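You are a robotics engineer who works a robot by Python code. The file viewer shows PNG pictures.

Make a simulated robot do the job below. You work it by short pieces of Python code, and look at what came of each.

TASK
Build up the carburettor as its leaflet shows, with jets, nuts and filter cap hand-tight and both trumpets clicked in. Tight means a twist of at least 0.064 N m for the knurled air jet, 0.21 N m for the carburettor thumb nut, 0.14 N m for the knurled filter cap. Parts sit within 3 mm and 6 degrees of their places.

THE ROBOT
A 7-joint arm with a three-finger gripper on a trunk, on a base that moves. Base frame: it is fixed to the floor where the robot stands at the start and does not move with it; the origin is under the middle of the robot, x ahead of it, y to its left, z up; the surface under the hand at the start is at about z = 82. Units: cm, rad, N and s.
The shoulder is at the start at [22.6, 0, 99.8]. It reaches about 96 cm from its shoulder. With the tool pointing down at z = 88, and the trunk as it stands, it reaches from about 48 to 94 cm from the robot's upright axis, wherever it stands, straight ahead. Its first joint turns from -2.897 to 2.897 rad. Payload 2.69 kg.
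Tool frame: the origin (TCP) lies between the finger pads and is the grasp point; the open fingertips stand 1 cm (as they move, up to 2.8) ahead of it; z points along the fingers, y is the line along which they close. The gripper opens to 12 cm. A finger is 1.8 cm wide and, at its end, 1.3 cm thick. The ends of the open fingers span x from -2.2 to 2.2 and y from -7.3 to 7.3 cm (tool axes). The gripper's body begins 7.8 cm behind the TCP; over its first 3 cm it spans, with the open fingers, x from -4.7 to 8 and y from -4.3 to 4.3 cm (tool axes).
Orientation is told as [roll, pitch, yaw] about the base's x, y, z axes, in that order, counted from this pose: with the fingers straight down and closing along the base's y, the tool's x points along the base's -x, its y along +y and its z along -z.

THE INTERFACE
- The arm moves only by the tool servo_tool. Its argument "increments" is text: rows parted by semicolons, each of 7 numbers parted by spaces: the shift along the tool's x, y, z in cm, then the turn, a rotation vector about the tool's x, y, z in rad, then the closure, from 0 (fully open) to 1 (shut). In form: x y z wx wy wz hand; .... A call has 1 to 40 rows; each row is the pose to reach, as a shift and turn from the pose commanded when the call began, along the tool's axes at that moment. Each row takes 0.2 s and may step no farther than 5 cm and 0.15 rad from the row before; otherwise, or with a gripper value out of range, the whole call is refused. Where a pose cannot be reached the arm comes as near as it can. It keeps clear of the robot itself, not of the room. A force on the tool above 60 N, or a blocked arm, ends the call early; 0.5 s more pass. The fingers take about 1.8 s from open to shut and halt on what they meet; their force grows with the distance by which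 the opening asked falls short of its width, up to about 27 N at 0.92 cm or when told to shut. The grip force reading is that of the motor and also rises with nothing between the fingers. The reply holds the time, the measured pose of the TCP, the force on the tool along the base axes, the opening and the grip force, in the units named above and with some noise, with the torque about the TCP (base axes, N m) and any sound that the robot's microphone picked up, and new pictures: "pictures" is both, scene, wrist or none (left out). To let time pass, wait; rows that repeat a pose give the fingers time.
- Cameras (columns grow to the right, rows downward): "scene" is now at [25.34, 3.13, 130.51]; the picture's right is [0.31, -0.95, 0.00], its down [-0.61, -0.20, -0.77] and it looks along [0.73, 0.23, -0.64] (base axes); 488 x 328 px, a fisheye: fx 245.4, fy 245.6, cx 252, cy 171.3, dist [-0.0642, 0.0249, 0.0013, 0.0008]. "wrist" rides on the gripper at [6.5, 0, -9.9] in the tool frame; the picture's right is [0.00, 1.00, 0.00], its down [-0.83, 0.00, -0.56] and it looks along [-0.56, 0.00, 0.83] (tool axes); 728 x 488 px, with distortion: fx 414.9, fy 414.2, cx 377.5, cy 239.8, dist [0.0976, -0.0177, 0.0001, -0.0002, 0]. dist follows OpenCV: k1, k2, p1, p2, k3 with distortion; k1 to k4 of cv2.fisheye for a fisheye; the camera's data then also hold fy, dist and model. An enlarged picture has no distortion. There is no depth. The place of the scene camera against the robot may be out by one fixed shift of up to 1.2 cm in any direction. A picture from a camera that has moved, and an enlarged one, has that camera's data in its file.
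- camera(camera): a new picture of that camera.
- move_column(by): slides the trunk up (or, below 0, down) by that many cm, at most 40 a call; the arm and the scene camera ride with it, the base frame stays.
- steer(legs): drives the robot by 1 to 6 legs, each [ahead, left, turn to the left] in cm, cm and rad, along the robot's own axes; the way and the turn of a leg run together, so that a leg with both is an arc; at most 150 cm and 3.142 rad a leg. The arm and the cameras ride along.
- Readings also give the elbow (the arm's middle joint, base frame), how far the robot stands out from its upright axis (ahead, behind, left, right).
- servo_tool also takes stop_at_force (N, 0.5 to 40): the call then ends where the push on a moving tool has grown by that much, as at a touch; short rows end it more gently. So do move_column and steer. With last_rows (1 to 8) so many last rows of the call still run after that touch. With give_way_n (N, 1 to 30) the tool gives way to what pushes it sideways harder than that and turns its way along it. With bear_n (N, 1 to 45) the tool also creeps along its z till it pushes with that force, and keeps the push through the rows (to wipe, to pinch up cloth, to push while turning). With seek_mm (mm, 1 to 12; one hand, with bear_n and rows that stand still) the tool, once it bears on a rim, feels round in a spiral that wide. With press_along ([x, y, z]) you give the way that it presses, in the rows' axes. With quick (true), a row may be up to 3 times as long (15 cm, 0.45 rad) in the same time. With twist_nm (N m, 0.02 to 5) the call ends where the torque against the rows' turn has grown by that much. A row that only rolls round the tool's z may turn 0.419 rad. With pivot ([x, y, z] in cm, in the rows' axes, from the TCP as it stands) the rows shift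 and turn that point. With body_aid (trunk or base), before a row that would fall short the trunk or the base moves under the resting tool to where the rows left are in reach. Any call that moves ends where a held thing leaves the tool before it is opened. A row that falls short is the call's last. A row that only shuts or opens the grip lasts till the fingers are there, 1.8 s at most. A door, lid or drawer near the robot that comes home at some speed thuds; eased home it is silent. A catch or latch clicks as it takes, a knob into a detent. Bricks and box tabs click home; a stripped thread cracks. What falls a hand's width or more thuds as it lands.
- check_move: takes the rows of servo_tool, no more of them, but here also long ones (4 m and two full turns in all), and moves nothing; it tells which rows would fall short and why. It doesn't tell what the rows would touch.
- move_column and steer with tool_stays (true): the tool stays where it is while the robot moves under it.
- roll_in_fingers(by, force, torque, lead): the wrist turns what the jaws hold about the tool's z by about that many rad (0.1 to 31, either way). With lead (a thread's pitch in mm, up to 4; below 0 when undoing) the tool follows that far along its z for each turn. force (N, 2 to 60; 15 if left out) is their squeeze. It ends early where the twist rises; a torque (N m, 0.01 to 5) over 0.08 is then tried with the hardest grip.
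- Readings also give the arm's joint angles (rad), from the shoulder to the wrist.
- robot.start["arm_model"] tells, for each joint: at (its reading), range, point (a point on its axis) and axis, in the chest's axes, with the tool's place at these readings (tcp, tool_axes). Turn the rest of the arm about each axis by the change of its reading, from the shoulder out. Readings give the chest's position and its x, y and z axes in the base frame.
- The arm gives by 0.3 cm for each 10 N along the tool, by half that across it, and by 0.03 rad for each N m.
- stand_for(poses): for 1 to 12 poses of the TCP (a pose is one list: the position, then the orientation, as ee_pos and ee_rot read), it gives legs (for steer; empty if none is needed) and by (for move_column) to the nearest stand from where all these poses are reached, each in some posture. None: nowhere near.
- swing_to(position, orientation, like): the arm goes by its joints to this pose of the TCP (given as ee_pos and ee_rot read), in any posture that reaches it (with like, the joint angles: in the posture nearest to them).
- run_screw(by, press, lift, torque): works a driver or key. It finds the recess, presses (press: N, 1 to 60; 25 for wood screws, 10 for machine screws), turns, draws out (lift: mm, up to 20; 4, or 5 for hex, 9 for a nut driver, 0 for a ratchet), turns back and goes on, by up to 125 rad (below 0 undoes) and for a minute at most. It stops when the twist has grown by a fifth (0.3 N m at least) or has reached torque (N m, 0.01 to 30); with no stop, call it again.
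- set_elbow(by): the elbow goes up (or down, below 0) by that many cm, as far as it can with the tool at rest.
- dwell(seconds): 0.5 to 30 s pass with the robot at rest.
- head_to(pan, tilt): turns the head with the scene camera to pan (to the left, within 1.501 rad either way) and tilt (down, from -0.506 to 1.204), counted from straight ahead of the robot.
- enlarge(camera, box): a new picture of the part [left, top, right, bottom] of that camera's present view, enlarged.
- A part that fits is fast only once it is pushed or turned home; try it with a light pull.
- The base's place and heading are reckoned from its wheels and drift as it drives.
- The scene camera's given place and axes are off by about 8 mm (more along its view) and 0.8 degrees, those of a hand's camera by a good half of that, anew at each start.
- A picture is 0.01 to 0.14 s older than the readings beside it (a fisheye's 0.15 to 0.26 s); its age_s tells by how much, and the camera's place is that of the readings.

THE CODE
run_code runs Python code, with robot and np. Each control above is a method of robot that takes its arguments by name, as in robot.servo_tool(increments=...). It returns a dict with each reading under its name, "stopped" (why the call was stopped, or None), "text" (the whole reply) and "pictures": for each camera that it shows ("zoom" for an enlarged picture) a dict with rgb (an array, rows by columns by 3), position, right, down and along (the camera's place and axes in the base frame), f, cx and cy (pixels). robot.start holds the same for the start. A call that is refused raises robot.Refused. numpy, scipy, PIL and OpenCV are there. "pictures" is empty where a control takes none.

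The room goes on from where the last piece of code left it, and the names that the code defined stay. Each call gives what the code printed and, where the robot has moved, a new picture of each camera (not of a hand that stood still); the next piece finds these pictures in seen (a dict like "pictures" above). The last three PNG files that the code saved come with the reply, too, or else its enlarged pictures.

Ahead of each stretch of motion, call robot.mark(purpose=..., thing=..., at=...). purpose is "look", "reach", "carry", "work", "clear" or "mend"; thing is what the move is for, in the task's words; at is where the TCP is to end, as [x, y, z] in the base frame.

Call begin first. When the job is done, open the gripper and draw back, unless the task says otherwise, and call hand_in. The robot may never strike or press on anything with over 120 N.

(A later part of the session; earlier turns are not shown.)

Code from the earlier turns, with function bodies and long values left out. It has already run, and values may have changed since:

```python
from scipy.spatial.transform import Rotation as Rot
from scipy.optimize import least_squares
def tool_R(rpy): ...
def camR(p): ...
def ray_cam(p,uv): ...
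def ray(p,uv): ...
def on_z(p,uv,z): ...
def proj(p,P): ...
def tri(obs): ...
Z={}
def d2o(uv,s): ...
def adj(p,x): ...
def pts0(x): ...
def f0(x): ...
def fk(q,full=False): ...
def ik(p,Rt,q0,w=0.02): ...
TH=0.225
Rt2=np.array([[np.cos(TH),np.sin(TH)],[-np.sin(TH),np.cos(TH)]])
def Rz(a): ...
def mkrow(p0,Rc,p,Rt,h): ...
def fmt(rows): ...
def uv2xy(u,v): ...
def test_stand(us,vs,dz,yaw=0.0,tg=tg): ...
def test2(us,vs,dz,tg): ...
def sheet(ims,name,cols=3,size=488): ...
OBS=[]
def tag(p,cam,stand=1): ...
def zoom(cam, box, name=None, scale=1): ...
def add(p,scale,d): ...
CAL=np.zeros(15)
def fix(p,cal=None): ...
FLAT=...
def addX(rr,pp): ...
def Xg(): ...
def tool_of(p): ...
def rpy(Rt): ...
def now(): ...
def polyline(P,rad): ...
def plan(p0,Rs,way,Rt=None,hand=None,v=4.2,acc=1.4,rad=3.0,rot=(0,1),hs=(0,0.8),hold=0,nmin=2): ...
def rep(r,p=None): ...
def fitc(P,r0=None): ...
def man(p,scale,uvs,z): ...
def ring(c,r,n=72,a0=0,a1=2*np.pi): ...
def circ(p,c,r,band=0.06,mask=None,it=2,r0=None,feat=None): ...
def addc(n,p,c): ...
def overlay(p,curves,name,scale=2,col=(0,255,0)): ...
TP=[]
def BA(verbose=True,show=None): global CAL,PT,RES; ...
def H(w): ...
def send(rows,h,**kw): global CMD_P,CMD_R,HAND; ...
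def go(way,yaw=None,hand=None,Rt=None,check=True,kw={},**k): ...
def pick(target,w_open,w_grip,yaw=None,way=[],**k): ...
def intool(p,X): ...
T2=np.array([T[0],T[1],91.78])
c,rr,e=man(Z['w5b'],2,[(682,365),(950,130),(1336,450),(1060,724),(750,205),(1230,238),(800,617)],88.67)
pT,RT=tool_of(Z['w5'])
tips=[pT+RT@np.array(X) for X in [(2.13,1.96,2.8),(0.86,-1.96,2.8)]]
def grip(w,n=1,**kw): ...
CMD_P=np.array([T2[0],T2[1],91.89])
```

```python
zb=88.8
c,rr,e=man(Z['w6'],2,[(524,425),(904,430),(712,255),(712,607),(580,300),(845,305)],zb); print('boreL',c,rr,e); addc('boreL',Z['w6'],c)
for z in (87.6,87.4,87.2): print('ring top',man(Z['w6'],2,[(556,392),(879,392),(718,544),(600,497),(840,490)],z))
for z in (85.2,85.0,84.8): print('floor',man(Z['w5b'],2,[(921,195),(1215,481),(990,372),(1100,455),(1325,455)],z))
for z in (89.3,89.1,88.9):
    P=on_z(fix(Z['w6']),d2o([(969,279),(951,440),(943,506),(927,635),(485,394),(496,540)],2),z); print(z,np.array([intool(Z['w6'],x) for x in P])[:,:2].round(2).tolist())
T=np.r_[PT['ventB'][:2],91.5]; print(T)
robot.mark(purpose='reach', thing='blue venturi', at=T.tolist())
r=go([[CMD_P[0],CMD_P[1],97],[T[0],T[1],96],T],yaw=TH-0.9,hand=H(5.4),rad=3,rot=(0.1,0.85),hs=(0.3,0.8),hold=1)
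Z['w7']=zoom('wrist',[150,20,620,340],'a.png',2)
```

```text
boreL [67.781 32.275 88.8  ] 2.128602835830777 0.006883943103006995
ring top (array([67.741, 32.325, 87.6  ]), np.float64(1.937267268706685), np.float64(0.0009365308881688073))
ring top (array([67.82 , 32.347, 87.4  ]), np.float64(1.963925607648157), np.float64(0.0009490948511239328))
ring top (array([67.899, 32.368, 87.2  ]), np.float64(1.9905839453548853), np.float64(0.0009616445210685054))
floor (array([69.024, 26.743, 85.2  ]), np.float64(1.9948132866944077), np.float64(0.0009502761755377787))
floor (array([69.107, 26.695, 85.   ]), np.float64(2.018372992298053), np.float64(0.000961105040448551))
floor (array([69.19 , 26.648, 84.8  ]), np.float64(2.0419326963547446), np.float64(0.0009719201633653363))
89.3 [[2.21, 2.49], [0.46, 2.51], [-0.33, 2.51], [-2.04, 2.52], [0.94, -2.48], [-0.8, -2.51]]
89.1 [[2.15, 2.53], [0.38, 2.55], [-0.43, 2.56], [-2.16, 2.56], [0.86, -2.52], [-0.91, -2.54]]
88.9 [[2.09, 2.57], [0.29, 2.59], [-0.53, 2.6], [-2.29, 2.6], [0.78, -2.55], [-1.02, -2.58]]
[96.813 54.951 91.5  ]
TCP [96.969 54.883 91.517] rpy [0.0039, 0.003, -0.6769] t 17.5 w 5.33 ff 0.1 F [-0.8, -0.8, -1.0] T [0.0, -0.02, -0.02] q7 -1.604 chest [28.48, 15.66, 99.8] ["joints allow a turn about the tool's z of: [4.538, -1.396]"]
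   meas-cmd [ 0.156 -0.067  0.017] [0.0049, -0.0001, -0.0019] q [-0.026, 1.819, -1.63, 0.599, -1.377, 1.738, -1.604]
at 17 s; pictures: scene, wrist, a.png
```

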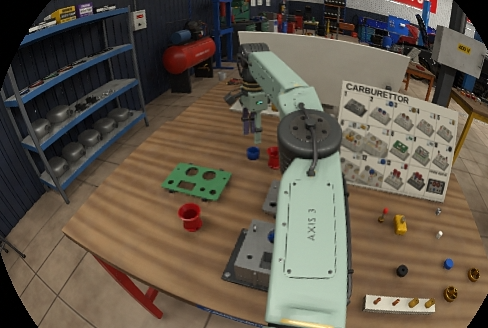

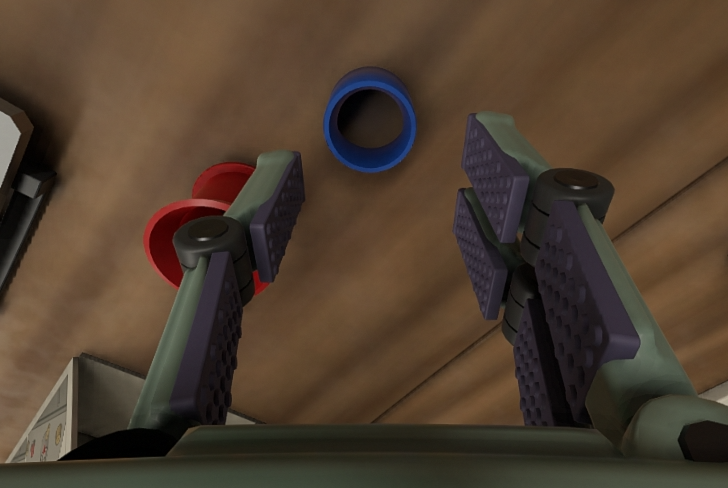

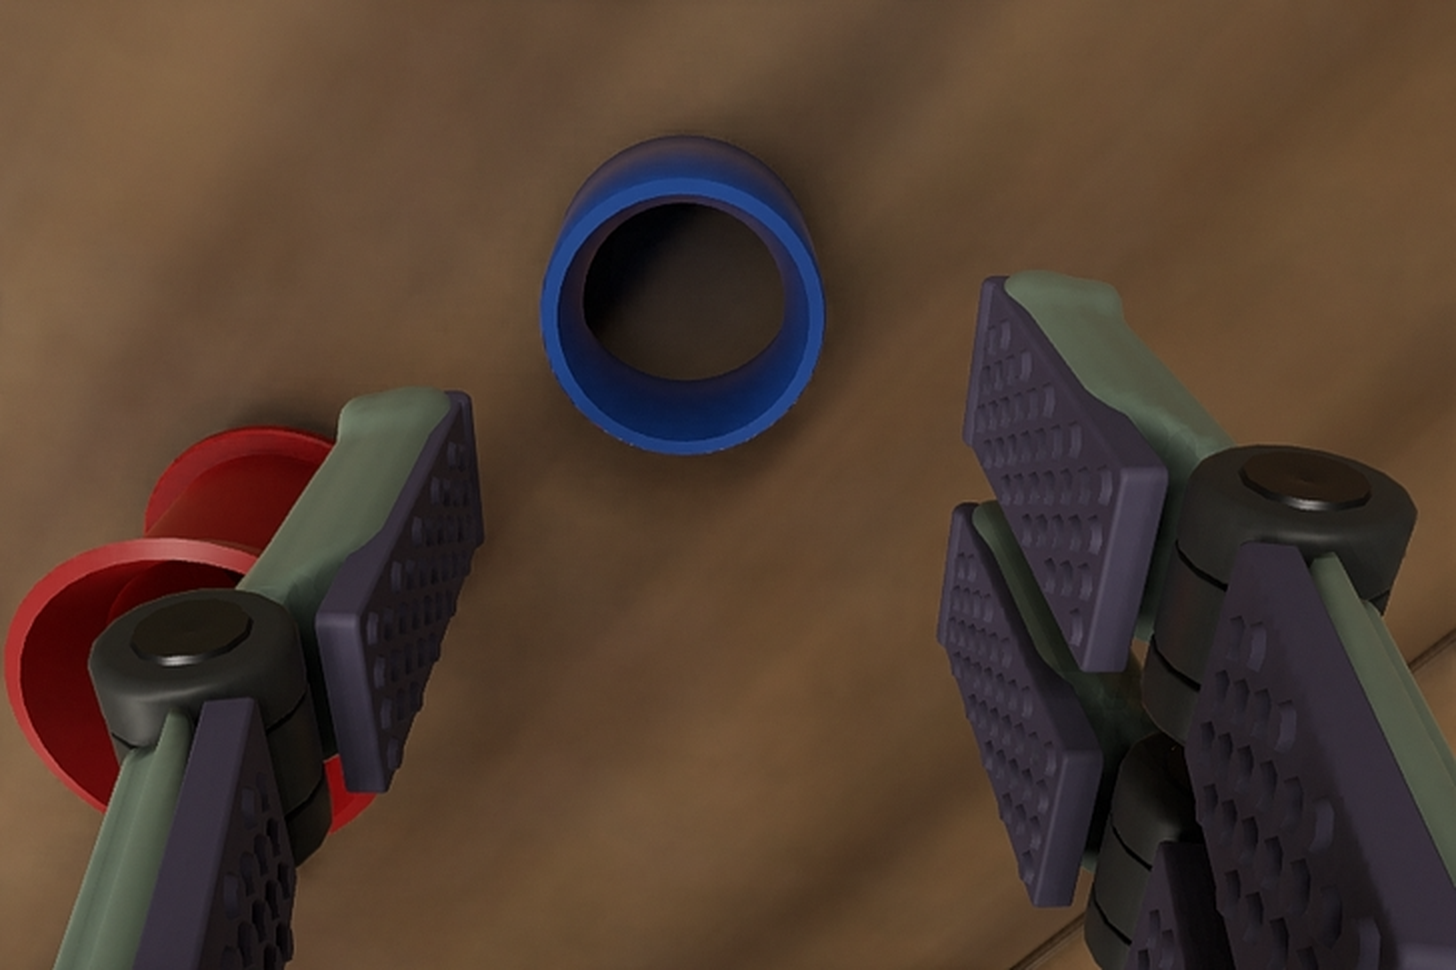

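```python
c,rr,e,n=circ(Z['w7'],man(Z['w7'],2,[(542,315),(826,315),(684,178),(684,455)],84.3)[0],1.95); print(c,rr,e,n); addc('ventB',Z['w7'],c)
c2,rr,e=man(Z['w7'],2,[(5,665),(160,539),(60,568),(230,548),(50,770),(345,824)],87.25); print('trB',c2,rr,e); addc('trB',Z['w7'],c2)
OBS[:]=[o for o in OBS if o[0]!='ring4']
BA(show=['ventA','ventB','trB','boreL','boreR','wellR','studRtop'])
for k,g in [('w2_v','ventA'),('w3','ventA'),('w7','ventB')]:
    c0=PT[g] if k!='w3' else np.array([54.74,68.67,PT[g][2]])
    print(k,circ(Z[k],c0,1.96),circ(Z[k],c0,1.73))
```

```text
[96.589 54.635 84.3  ] 1.9693282384926316 0.0060594557816882055 87
trB [95.963 46.657 87.25 ] 2.6642416234127744 0.008085570986625434
CAL [-0.1748, 0.5451, -0.1434, -0.0003, 0.0026, -0.0043, -0.1401, 0.7697, 1.9065, 0.0089, 0.0026, 0.0064, -0.1295, -0.1382, 0.004]
sd  [0.028, 0.0288, 0.0556, 0.0006, 0.0005, 0.0006, 0.0559, 0.0578, 0.0426, 0.001, 0.0008, 0.0006, 0.0378, 0.0497, 0.0007]
rms 1.07 toolpts [1.9 0.9 0.9 0.4 1.4 0.9 0.1 0.7 0.9 0.7]
  worst studRtop wrist 1 7.8 mm [-0.67  0.13]
  worst cRR wrist 1 5.3 mm [-0.54  0.19]
  worst boreR wrist 1 5.2 mm [-0.46  0.21]
  worst cRR wrist 1 5.2 mm [ 0.3  -0.41]
ventA [54.438 68.503 84.424] uv [68.349 54.631] sd [0.027 0.031 0.062]
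ventB [96.462 54.673 84.438] uv [106.229  31.774] sd [0.03  0.026 0.062]
trB [95.88  46.531 87.154] uv [103.845  23.967] sd [0.027 0.03  0.058]
boreL [67.694 32.229 88.927] uv [73.178 16.314] sd [0.036 0.027 0.072]
boreR [69.03  26.595 88.923] uv [73.223 10.523] sd [0.037 0.026 0.071]
wellR [63.975 21.379 88.923] uv [67.132  6.567] sd [0.041 0.033 0.072]
studRtop [70.113 21.939 90.854] uv [73.24   5.743] sd [0.037 0.027 0.069]
w2_v (array([54.433, 68.508, 84.424]), np.float64(1.9458492830034146), np.float64(0.005439753210243703), 88) (array([54.432, 68.51 , 84.424]), np.float64(1.738151393929449), np.float64(0.002229355932064525), 89)
w3 (array([54.689, 68.589, 84.424]), np.float64(1.9719001013925976), np.float64(0.009034653855588548), 44) (array([54.719, 68.623, 84.424]), np.float64(1.7254779322706453), np.float64(0.020073640694637795), 48)
w7 (array([96.456, 54.672, 84.438]), np.float64(1.9657452849822536), np.float64(0.005550242078402823), 87) (array([96.459, 54.684, 84.438]), np.float64(1.749170876636595), np.float64(0.0033919363908551103), 90)
at 17 s; pictures: none, as the robot has not moved
```

```python
T=np.array([96.46,54.68,86.35])
robot.mark(purpose='reach', thing='blue venturi', at=T.tolist())
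r=pick(T-[0.13,-0.03,0],5.2,3.4)
Z['w8']=zoom('wrist',[225,100,560,340],'b.png',1)
pT,RT=tool_of(Z['w8']); c,rr,e,n=circ(Z['w8'],np.r_[pT[:2],84.43],1.97,band=0.12); c,rr,e,n=circ(Z['w8'],c,1.97); print(c,rr,e,n)
held=intool(Z['w8'],c); heldb=intool(Z['w8'],c-[0,0,2.4]); print(held,heldb)
assert abs(r['gripper_width']-3.92)<0.15 and np.abs(held[:2]).max()<0.3
yaw=TH-0.9; Rt=tool_R([0,0,yaw]); T=PT['boreR']+[0,0,1.0]-Rt@heldb; print(T)
robot.mark(purpose='carry', thing='blue venturi', at=T.tolist())
T=T-[0.1,0.05,0]
r=go([[CMD_P[0],CMD_P[1],97.5],[T[0],T[1],98.5],T],yaw=yaw,rad=3,hold=1)
Z['w9']=zoom('wrist',[150,20,620,340],'a.png',2)
```

```text
TCP [96.589 54.699 86.358] rpy [0.003, 0.0013, -0.6762] t 19.5 w 3.89 ff 12.5 F [-0.4, 0.9, -0.3] T [-0.01, 0.0, -0.04] q7 -1.529 chest [28.48, 15.66, 99.81] ['mean force: [-0.14, 0.19, 0.32]', "joints allow a turn about the tool's z of: [4.538, -1.396]"]
   meas-cmd [ 0.259 -0.011  0.008] [0.0032, -0.0008, -0.0012] q [0.047, 1.756, -1.641, 0.754, -1.391, 1.653, -1.529]
[96.535 54.749 84.43 ] 1.977360357455663 0.011273792360164903 90
[ 0.071 -0.001  1.928] [ 0.068 -0.008  4.328]
[69.088 26.558 94.252]
TCP [69.34  26.433 94.151] rpy [0.0023, 0.0009, -0.6759] t 23.1 w 3.89 ff 12.3 F [0.1, 0.9, 0.7] T [-0.01, -0.02, 0.01] q7 -1.063 chest [28.56, 15.74, 99.77] ["joints allow a turn about the tool's z of: [0.873, -2.094]"]
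   meas-cmd [ 0.352 -0.076 -0.1  ] [0.0024, -0.0008, -0.0009] q [1.192, 1.869, -1.14, 2.271, -1.063, 1.686, -1.063]
at 23 s; pictures: scene, wrist, b.png, a.png
```

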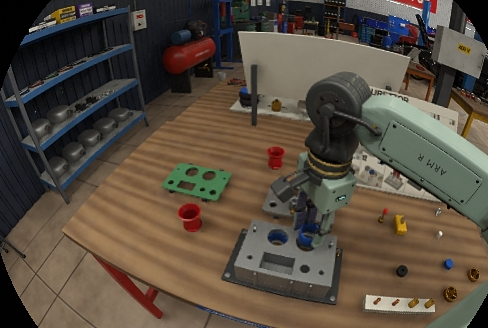

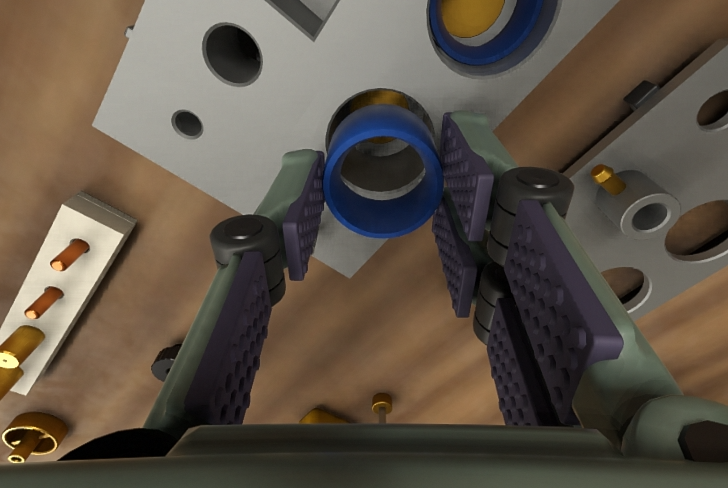

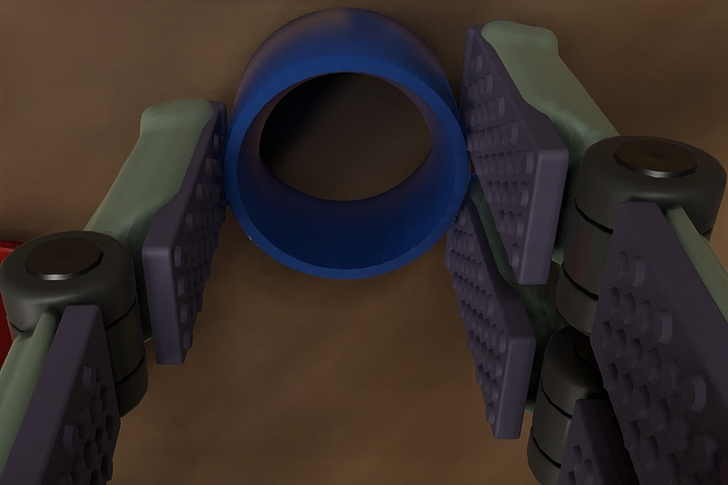

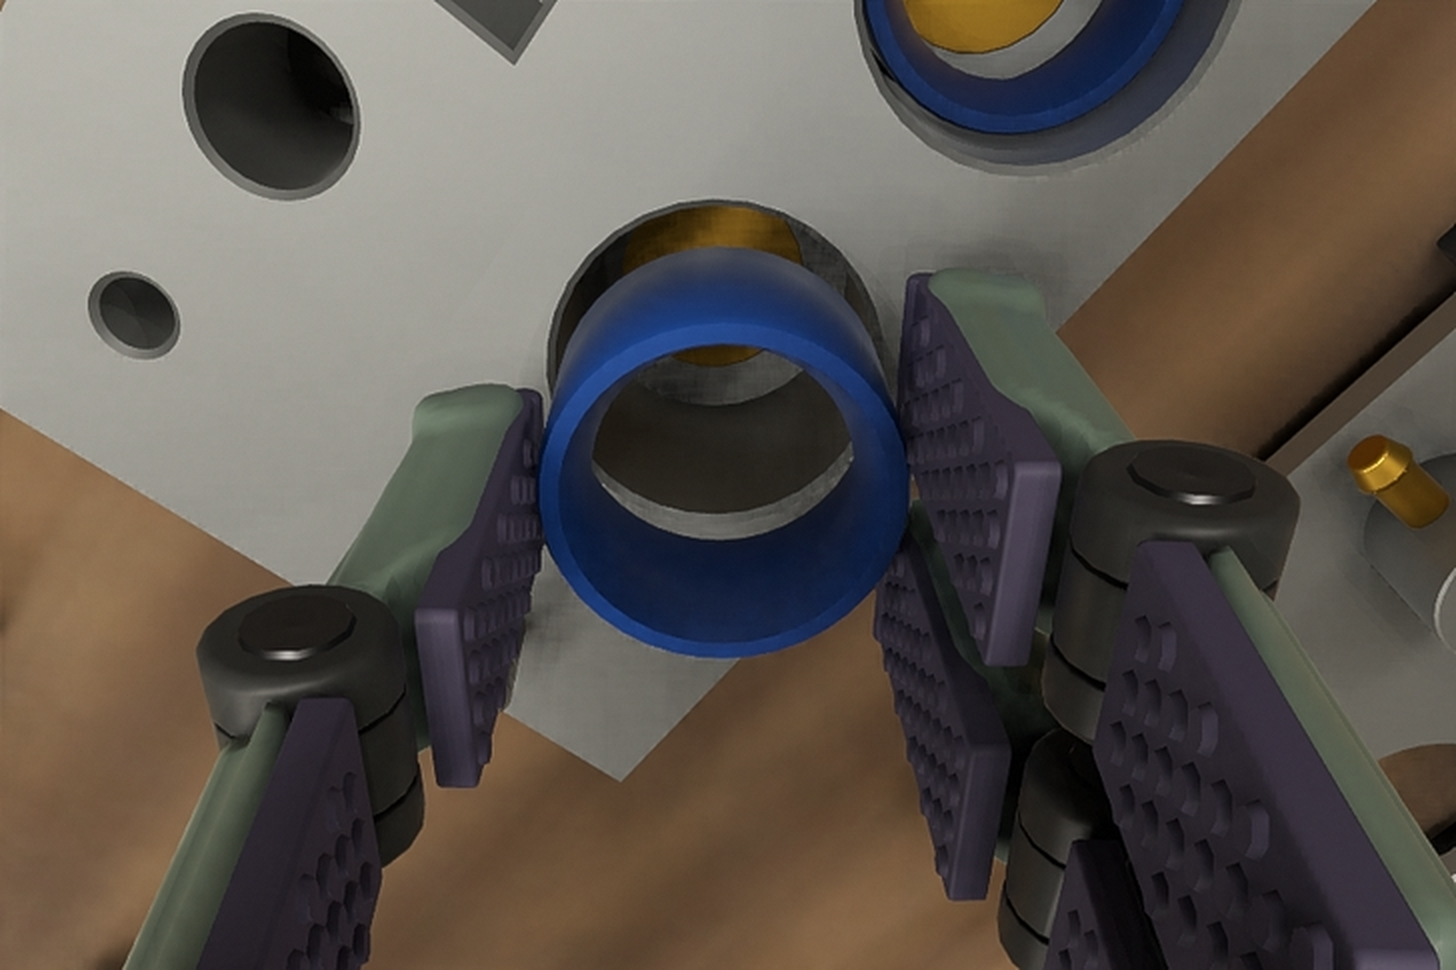

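```python
Z['w9b']=zoom('wrist',[0,10,340,400],'b.png',2)
Z['w9c']=zoom('wrist',[60,10,340,170],'c.png',2)
Z['s9']=zoom('scene',[270,205,340,275],'a.png',2)
```

```text
at 23 s; pictures: b.png, c.png, a.png
```

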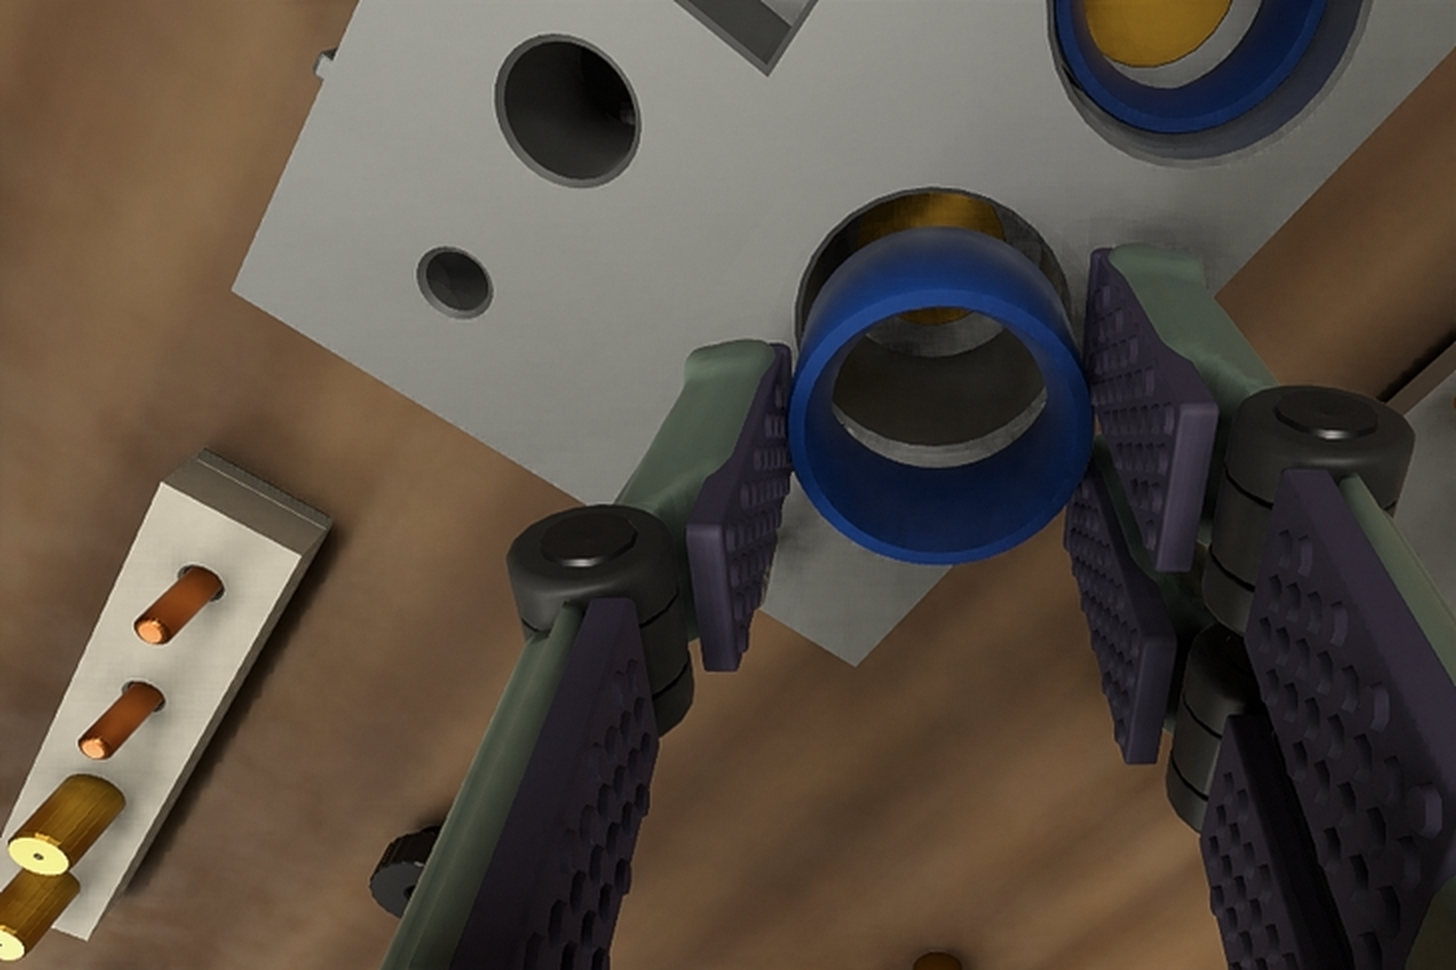

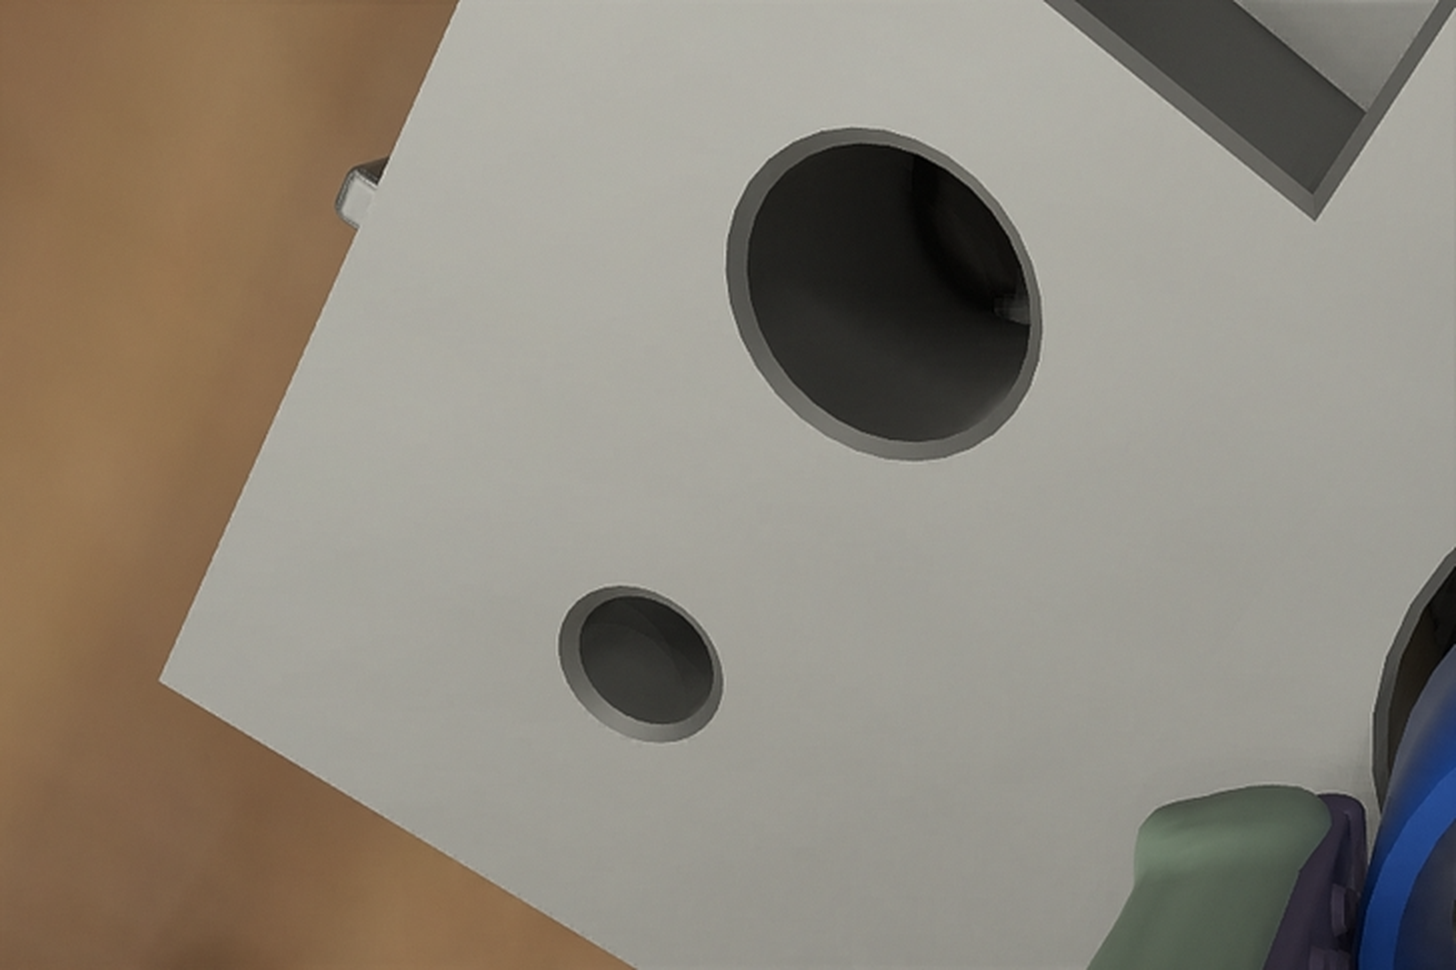

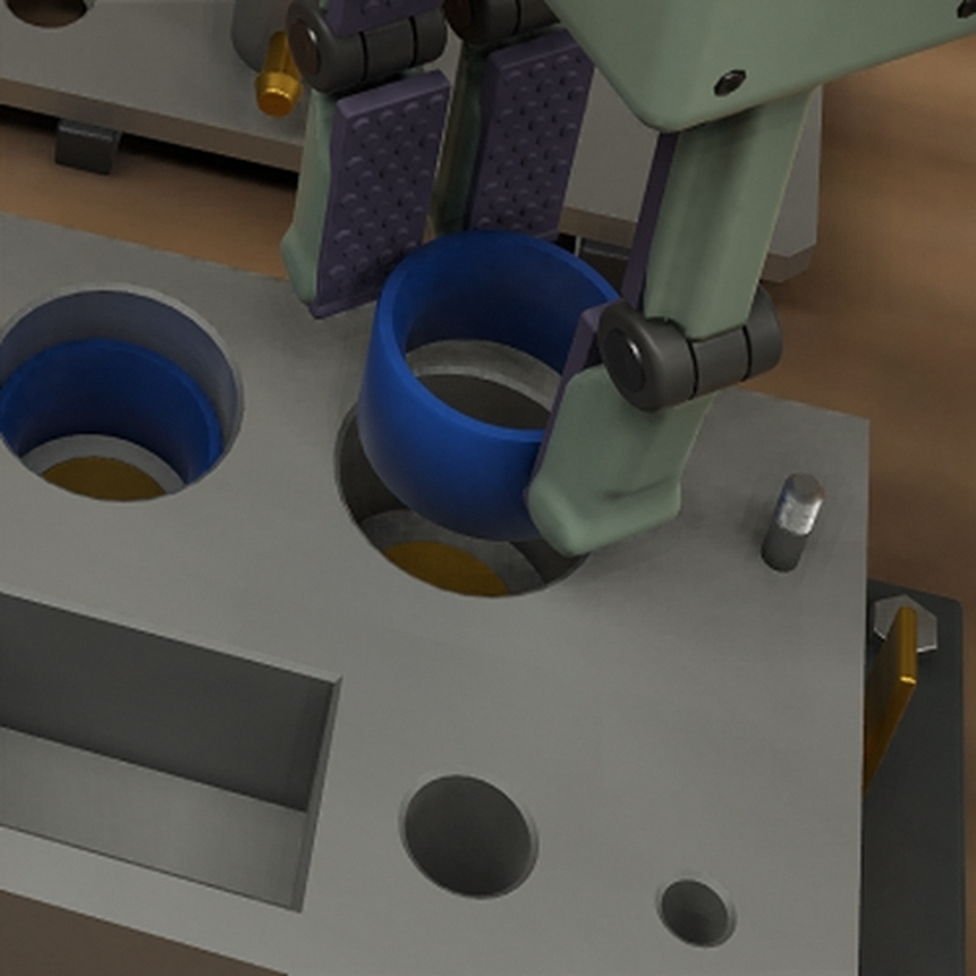

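```python
zb=88.92
add(Z['w9c'],2,dict(cFR=(159,681),chRR=(1315,220)))
for nm,uvs in [('wellR',[(558,650),(723,680),(625,585),(657,743)]),('pump',[(726,265),(1042,320),(858,127),(912,461)])]:
    c,rr,e=man(Z['w9c'],2,uvs,zb); c,rr,e,n=circ(Z['w9c'],c,rr,band=0.04); print(nm,c,rr,e,n,'inner',circ(Z['w9c'],c-[0,0,0.1],rr-0.1,band=0.04)); addc(nm,Z['w9c'],c)
add(Z['w9b'],2,dict(cRR=(857,666),tube1=(151,631),tube2=(94,748),jet1=(38,856),rackRL=(301,558),rackFL=(161,483),rackFLb=(205,451)))
add(Z['s_right'],2,dict(rackFL=(58,764),rackFLb=(57,799))); add(Z['w_rack'],1.5,dict(rackFL=(917,76),rackFLb=(914,58)))
add(Z['s9'],2,dict(cRR=(870,420),studRtop=(805,485),wellR=(696,912),pump=(468,834),chRR=(342,677),chFR=(302,912)))
c,rr,e=man(Z['w9'],2,[(713,199),(546,350),(600,241),(830,244),(880,340),(716,527)],zb); print('boreR',c,rr,e); addc('boreR',Z['w9'],c)
OBS[:]=[o for o in OBS if not(o[0]=='studRtop' and o[1] is Z['s1_body'])]
VP={}
def vkey(p): return (p['cam'],p.get('stand',1))+((tuple(np.round(p['position'],1)),) if p['cam']=='wrist' else ())
def fix(p,cal=None,pert=True):
    cal=CAL if cal is None else cal
    d=cal[:6] if p['cam']=='wrist' else cal[6:12]
    R=camR(p); U,_,Vt=np.linalg.svd(R); R=U@Vt
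    o=np.array(p['position'],float)+R@d[:3]; R=R@Rot.from_rotvec(d[3:]).as_matrix()
    if p.get('stand',1)==0:
        Q=Rz(cal[14]); o=Q@o+[cal[12],cal[13],0]; R=Q@R
    if pert and vkey(p) in VP:
        v=VP[vkey(p)]; o=o+v[:3]; R=Rot.from_rotvec(v[3:]).as_matrix()@R
    q=dict(p); q['position']=o; q['right'],q['down'],q['along']=R.T
    return q
def BA(verbose=True,show=None,sp=0.05,sr=0.001):
    global CAL,PT,RES
    from collections import Counter
    from scipy.sparse import lil_matrix
    cnt=Counter(o[0] for o in OBS); names=sorted(n for n in cnt if cnt[n]>1)
    ob=[o for o in OBS if o[0] in names]
    al=[(o[1],o[2]) for o in ob]+[(t[0],t[1]) for t in TP]; no=len(ob)
    keys=sorted({vkey(o[1]) for o in ob if o[1]['cam']=='wrist'}); nk=len(keys)
    K=np.array([keys.index(vkey(a[0])) if (vkey(a[0]) in keys and i<no) else nk for i,a in enumerate(al)])
    J=np.array([names.index(o[0]) for o in ob])
    N=np.array([ray_cam(a[0],a[1])[0,:2] for a in al]); XTP=np.array([t[2] for t in TP])
    X0=np.array([PT[n] if n in PT else tri([(fix(p),uv) for m,p,uv in ob if m==n])[0] for n in names])
    sig=np.array([np.hypot(0.5/a[0]['f'],0.0003)*(1.5 if a[0].get('stand',1)==0 else 1) for a in al]); sig[no:]=[0.005 if t[0]['cam']=='wrist' else 0.0015 for t in TP]
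    Rp=np.array([camR(fix(a[0],np.zeros(15),False)) for a in al]); Op=np.array([a[0]['position'] for a in al],float)
    isw=np.array([a[0]['cam']=='wrist' for a in al]); is0=np.array([a[0].get('stand',1)==0 for a in al])
    FL=[[names.index(a) for a in g if a in names] for g in FLAT]; b0=15+6*nk
    def rp(x):
        X=x[b0:].reshape(-1,3); V=np.r_[x[15:b0].reshape(-1,6),np.zeros((1,6))]
        dt=np.where(isw[:,None],x[:3],x[6:9]); dR=np.where(isw[:,None,None],Rot.from_rotvec(x[3:6]).as_matrix(),Rot.from_rotvec(x[9:12]).as_matrix())
        O=Op+np.einsum('nij,nj->ni',Rp,dt); Rm=Rp@dR; Q=Rz(x[14])
        O=np.where(is0[:,None],O@Q.T+[x[12],x[13],0],O); Rm=np.where(is0[:,None,None],Q@Rm,Rm)
        O=O+V[K,:3]; Rm=Rot.from_rotvec(V[:,3:]).as_matrix()[K]@Rm
        c=np.einsum('ni,nij->nj',np.r_[X[J],XTP]-O,Rm)
        return X,(c[:,:2]/c[:,2:]-N),c[:,2]
    def f(x):
        X,e,_=rp(x); r=[(e/sig[:,None]).ravel(),x[:3]/0.3,x[3:6]/0.006,x[6:9]/1.2,x[9:12]/0.01,x[12:14]/0.4,[x[14]/0.008],(x[15:b0].reshape(-1,6)/([sp]*3+[sr]*3)).ravel()]
        for g in FL:
            if len(g)>1: r.append((X[g,2]-X[g,2].mean())/0.015)
        return np.concatenate(r)
    s=least_squares(f,np.r_[CAL,np.concatenate([VP.get(k,np.zeros(6)) for k in keys]),X0.ravel()],loss='soft_l1',f_scale=2,x_scale='jac',max_nfev=25)
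    CAL=s.x[:15]; X,e,dep=rp(s.x); PT=dict(zip(names,X)); RES=[(o[0],o[1],10*e[k]*dep[k]) for k,o in enumerate(ob)]
    VP.clear(); VP.update({k:s.x[15+6*i:21+6*i] for i,k in enumerate(keys)})
    sd=np.sqrt(np.diag(np.linalg.pinv(s.jac.T@s.jac)))
    if verbose:
        print('CAL',np.round(CAL,4).tolist()); print('sd ',np.round(sd[:15],4).tolist())
        en=np.linalg.norm(e,axis=1)/sig; print('rms',np.sqrt((en**2).mean()/2).round(2),'toolpts',en[no:].round(1))
        for k in np.argsort(-en[:no])[:4]: print('  worst',ob[k][0],ob[k][1]['cam'],ob[k][1].get('stand'),en[k].round(1),'mm',(10*e[k]*dep[k]).round(2))
        for k in keys: print('  view',[float(a) for a in k[2]],VP[k][:3],VP[k][3:].round(4).tolist())
        for n in (show or names):
            if n in PT: print(n,PT[n],'uv',Rt2@PT[n][:2],'sd',sd[b0+3*names.index(n):b0+3+3*names.index(n)])
BA(show=['ventA','ventB','boreL','boreR','wellR','wellL','pump','studRtop','studLtop','cRR','cFR','cFL','cRL','tube1','tube2','jet1','jet2','rackFL','rackFLb'])
pT,RT=tool_of(Z['w9']); cg=pT+RT@held
for dz in (-0.1,0,0.1): print('ring',circ(Z['w9'],cg+[0,0,dz],1.97,band=0.1))
```

```text
wellR [64.071 21.356 88.92 ] 0.5566078044094314 0.0014766459085394645 81 inner (array([64.071, 21.357, 88.82 ]), np.float64(0.45641454849362995), np.float64(0.0017232139857563666), 90)
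pump [63.531 24.516 88.92 ] 0.9937420279234799 0.001457566847144376 90 inner (array([63.53 , 24.515, 88.82 ]), np.float64(0.8932913884510607), np.float64(0.00184411310637983), 90)
boreR [69.11  26.511 88.92 ] 2.1621110779297386 0.008707792286957394
CAL [-0.2058, 0.578, -0.1289, 0.0007, 0.0048, -0.0043, -0.1209, 0.8274, 1.9142, 0.0097, 0.0023, 0.0064, -0.1662, -0.1525, 0.0037]
sd  [0.0337, 0.0361, 0.0685, 0.0014, 0.0012, 0.0013, 0.0704, 0.0671, 0.0581, 0.0012, 0.0011, 0.001, 0.056, 0.0556, 0.0006]
rms 0.7 toolpts [1.6 0.6 0.7 0.4 1.1 0.9 0.4 0.5 0.7 0.5]
  worst boreL wrist 1 3.1 mm [ 0.05 -0.43]
  worst cRR wrist 0 2.7 mm [-0.61  0.88]
  worst boreL wrist 1 2.7 mm [0.01 0.32]
  worst boreL scene 1 2.6 mm [-0.03  0.54]
  view [50.1, 8.6, 122.6] [ 0.07  -0.066  0.032] [-0.0006, 0.0007, 0.0003]
  view [49.0, 64.0, 102.3] [ 0.015 -0.029  0.001] [-0.0003, -0.0, 0.0]
  view [61.3, 30.8, 104.6] [-0.031 -0.037  0.042] [0.0004, -0.0012, -0.0003]
  view [61.5, 30.8, 101.8] [-0.021  0.011 -0.037] [0.0007, 0.0004, -0.0008]
  view [63.0, 32.5, 122.5] [ 0.027 -0.007 -0.012] [-0.001, -0.0001, 0.0004]
  view [64.1, 30.5, 104.1] [-0.081  0.052 -0.02 ] [0.0001, 0.0002, 0.0006]
  view [91.8, 58.9, 101.5] [-0.015  0.034 -0.033] [0.0004, 0.0001, -0.0003]
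ventA [54.456 68.493 84.412] uv [68.364 54.617] sd [0.037 0.066 0.082]
ventB [96.461 54.709 84.419] uv [106.235  31.809] sd [0.06  0.051 0.082]
boreL [67.726 32.235 88.843] uv [73.211 16.312] sd [0.045 0.037 0.093]
boreR [69.07  26.58  88.836] uv [73.259 10.5  ] sd [0.046 0.037 0.093]
wellR [64.014 21.362 88.832] uv [67.166  6.542] sd [0.046 0.041 0.092]
wellL [60.848 34.616 88.838] uv [67.037 20.168] sd [0.041 0.043 0.093]
pump [63.462 24.526 88.824] uv [67.335  9.749] sd [0.043 0.039 0.092]
studRtop [70.171 21.906 90.763] uv [73.289  5.698] sd [0.05  0.041 0.09 ]
studLtop [66.593 36.909 90.752] uv [73.149 21.121] sd [0.043 0.041 0.091]
cRR [73.404 21.343 88.843] uv [76.315  4.429] sd [0.053 0.042 0.093]
cFR [62.007 18.649 88.862] uv [64.605  4.345] sd [0.048 0.045 0.093]
cFL [57.861 36.158 88.835] uv [64.469 22.338] sd [0.041 0.049 0.093]
cRL [69.219 38.871 88.834] uv [76.147 22.448] sd [0.046 0.042 0.092]
tube1 [64.808  7.741 85.525] uv [64.901 -6.913] sd [0.061 0.059 0.107]
tube2 [65.845  3.361 85.526] uv [ 64.935 -11.415] sd [0.066 0.065 0.108]
jet1 [66.899 -1.018 85.797] uv [ 64.985 -15.918] sd [0.072 0.073 0.113]
jet2 [67.963 -5.423 85.798] uv [ 65.04  -20.449] sd [0.082 0.08  0.115]
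rackFL [62.751  9.584 83.614] uv [63.308 -4.658] sd [0.059 0.057 0.11 ]
rackFLb [62.83   9.556 81.944] uv [63.378 -4.703] sd [0.06  0.057 0.115]
ring (array([69.258, 26.502, 92.123]), np.float64(1.9806163919367366), np.float64(0.002752598420890595), 88)
ring (array([69.217, 26.531, 92.223]), np.float64(1.9645266815151743), np.float64(0.0029552311823128896), 88)
ring (array([69.178, 26.561, 92.323]), np.float64(1.9488245454490123), np.float64(0.0029615771003539404), 89)
at 23 s; pictures: none, as the robot has not moved
```

```python
for k in ['s1_body','s1_far','s1_left','s2_h','s4','s9']:
    e=np.array([r_[2] for r_ in RES if r_[1] is Z[k]]); print(k,Z[k]['position'],e.mean(0) if len(e) else None)
d=np.array([-0.15,0.05,0]); T=CMD_P+d; T2=np.array([T[0],T[1],92.1])
robot.mark(purpose='carry', thing='blue venturi', at=(T2+[0.3,-0.07,-0.1]).tolist())
r=go([T-[0,0,0.5],T2],v=0.5,acc=0.5,rad=0.3,hold=0,kw=dict(stop_at_force=6))
if not r['stopped']:
    robot.mark(purpose='clear', thing='blue venturi', at=now()[0].tolist())
    r=grip(5.1,2)
Z['w10']=zoom('wrist',[150,20,620,340],'a.png',2)
```

```text
s1_body [ 40.17  21.65 130.5 ] [0.123 0.001]
s1_far [ 40.17  21.65 130.5 ] [ 0.09  -0.222]
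s1_left [ 40.17  21.65 130.5 ] [-0.07   0.005]
s2_h [ 40.19  21.68 130.47] None
s4 [ 40.19  21.68 130.37] [-0.068  0.036]
s9 [ 40.19  21.68 130.44] [-0.029  0.007]
TCP [69.222 26.48  92.935] rpy [-0.0017, -0.0012, -0.6755] t 24.8 w 3.89 ff 12.5 F [1.0, -1.9, 0.0] T [-0.11, -0.06, 0.01] STOPPED: stopped in row 6: the force on the tool changed by as much as was asked; the commanded pose now lies on the row's line, as far along as the tool got q7 -1.051 chest [28.56, 15.73, 99.76] ["joints allow a turn about the tool's z of: [1.047, -2.094]", "stopped in row 6: the force on the tool changed by as much as was asked; the commanded pose now lies on the row's line, as far along as the tool got"]
   (cmd reset to measured)
at 25 s; pictures: scene, wrist, a.png
```

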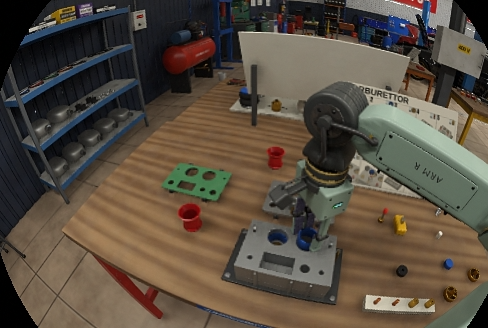

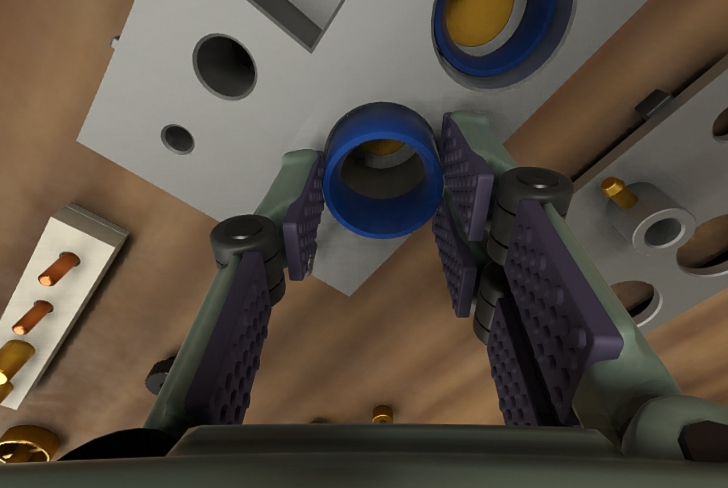

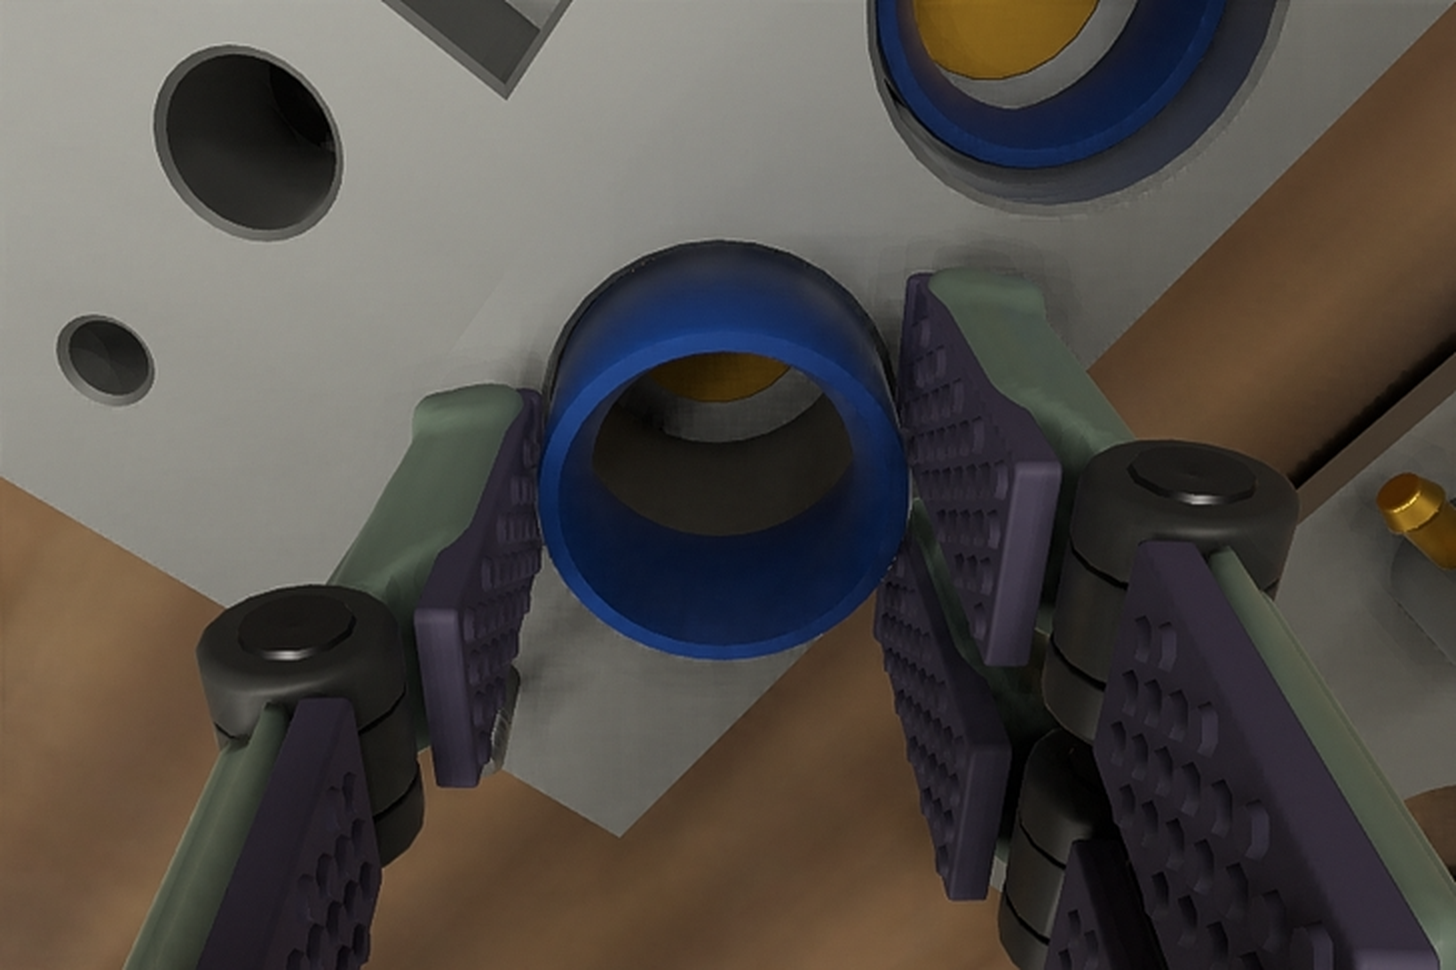

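```python
Z['s10']=zoom('scene',[270,205,340,275],'b.png',2)
Z['w10b']=zoom('wrist',[310,85,460,250],'c.png',2)
for z in (87.2,87.4,87.6,87.8):
    print(z,'w6',man(Z['w6'],2,[(556,392),(879,392),(718,544),(600,497),(840,490)],z)[:2],'w9',man(Z['w9'],2,[(866,10),(915,95),(1010,133),(1110,92),(1180,10)],z)[:2],'s9',man(Z['s9'],2,[(2,400),(100,339),(170,362),(222,440),(40,357)],z)[:2])
for k in ['w9','w10']:
    pT,RT=tool_of(Z[k])
    for dz in (-0.1,0,0.1,0.2,0.3):
        c,rr,e,n=circ(Z[k],pT+RT@held+[0,0,dz],1.97,band=0.12); print(k,dz,c,round(rr,3),round(e,4),intool(Z[k],c))
```

```text
87.2 w6 (array([67.819, 32.325, 87.2  ]), np.float64(1.9998791694465468)) w9 (array([67.749, 32.361, 87.2  ]), np.float64(2.006227994559666)) s9 (array([67.955, 32.313, 87.2  ]), np.float64(1.9046910084761173))
87.4 w6 (array([67.741, 32.303, 87.4  ]), np.float64(1.9732500551313423)) w9 (array([67.708, 32.335, 87.4  ]), np.float64(1.9829829512312132)) s9 (array([67.825, 32.264, 87.4  ]), np.float64(1.8954755608856384))
87.6 w6 (array([67.663, 32.281, 87.6  ]), np.float64(1.9466209379195427)) w9 (array([67.668, 32.309, 87.6  ]), np.float64(1.9597382426257037)) s9 (array([67.694, 32.216, 87.6  ]), np.float64(1.8862601000439345))
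87.8 w6 (array([67.584, 32.259, 87.8  ]), np.float64(1.919991814304608)) w9 (array([67.627, 32.283, 87.8  ]), np.float64(1.9364938647801089)) s9 (array([67.564, 32.167, 87.8  ]), np.float64(1.877044615075474))
w9 -0.1 [69.258 26.502 92.123] 1.981 0.0025 [ 0.106 -0.002  2.028]
w9 0 [69.218 26.531 92.223] 1.965 0.0027 [ 0.155 -0.004  1.928]
w9 0.1 [69.177 26.561 92.323] 1.949 0.0026 [ 0.206 -0.006  1.828]
w9 0.2 [69.336 26.439 92.423] 1.952 0.0408 [ 0.005 -0.002  1.728]
w9 0.3 [69.306 26.429 92.523] 1.956 0.0335 [ 0.023 -0.029  1.628]
w10 -0.1 [69.267 26.44  90.906] 1.971 0.0106 [-0.057  0.     2.029]
w10 0 [69.226 26.47  91.006] 1.955 0.01 [-0.007 -0.003  1.928]
w10 0.1 [69.185 26.5   91.106] 1.939 0.0099 [ 0.043 -0.005  1.828]
w10 0.2 [69.144 26.53  91.206] 1.923 0.01 [ 0.094 -0.007  1.728]
w10 0.3 [69.104 26.56  91.306] 1.908 0.011 [ 0.144 -0.009  1.628]
at 25 s; pictures: b.png, c.png
```

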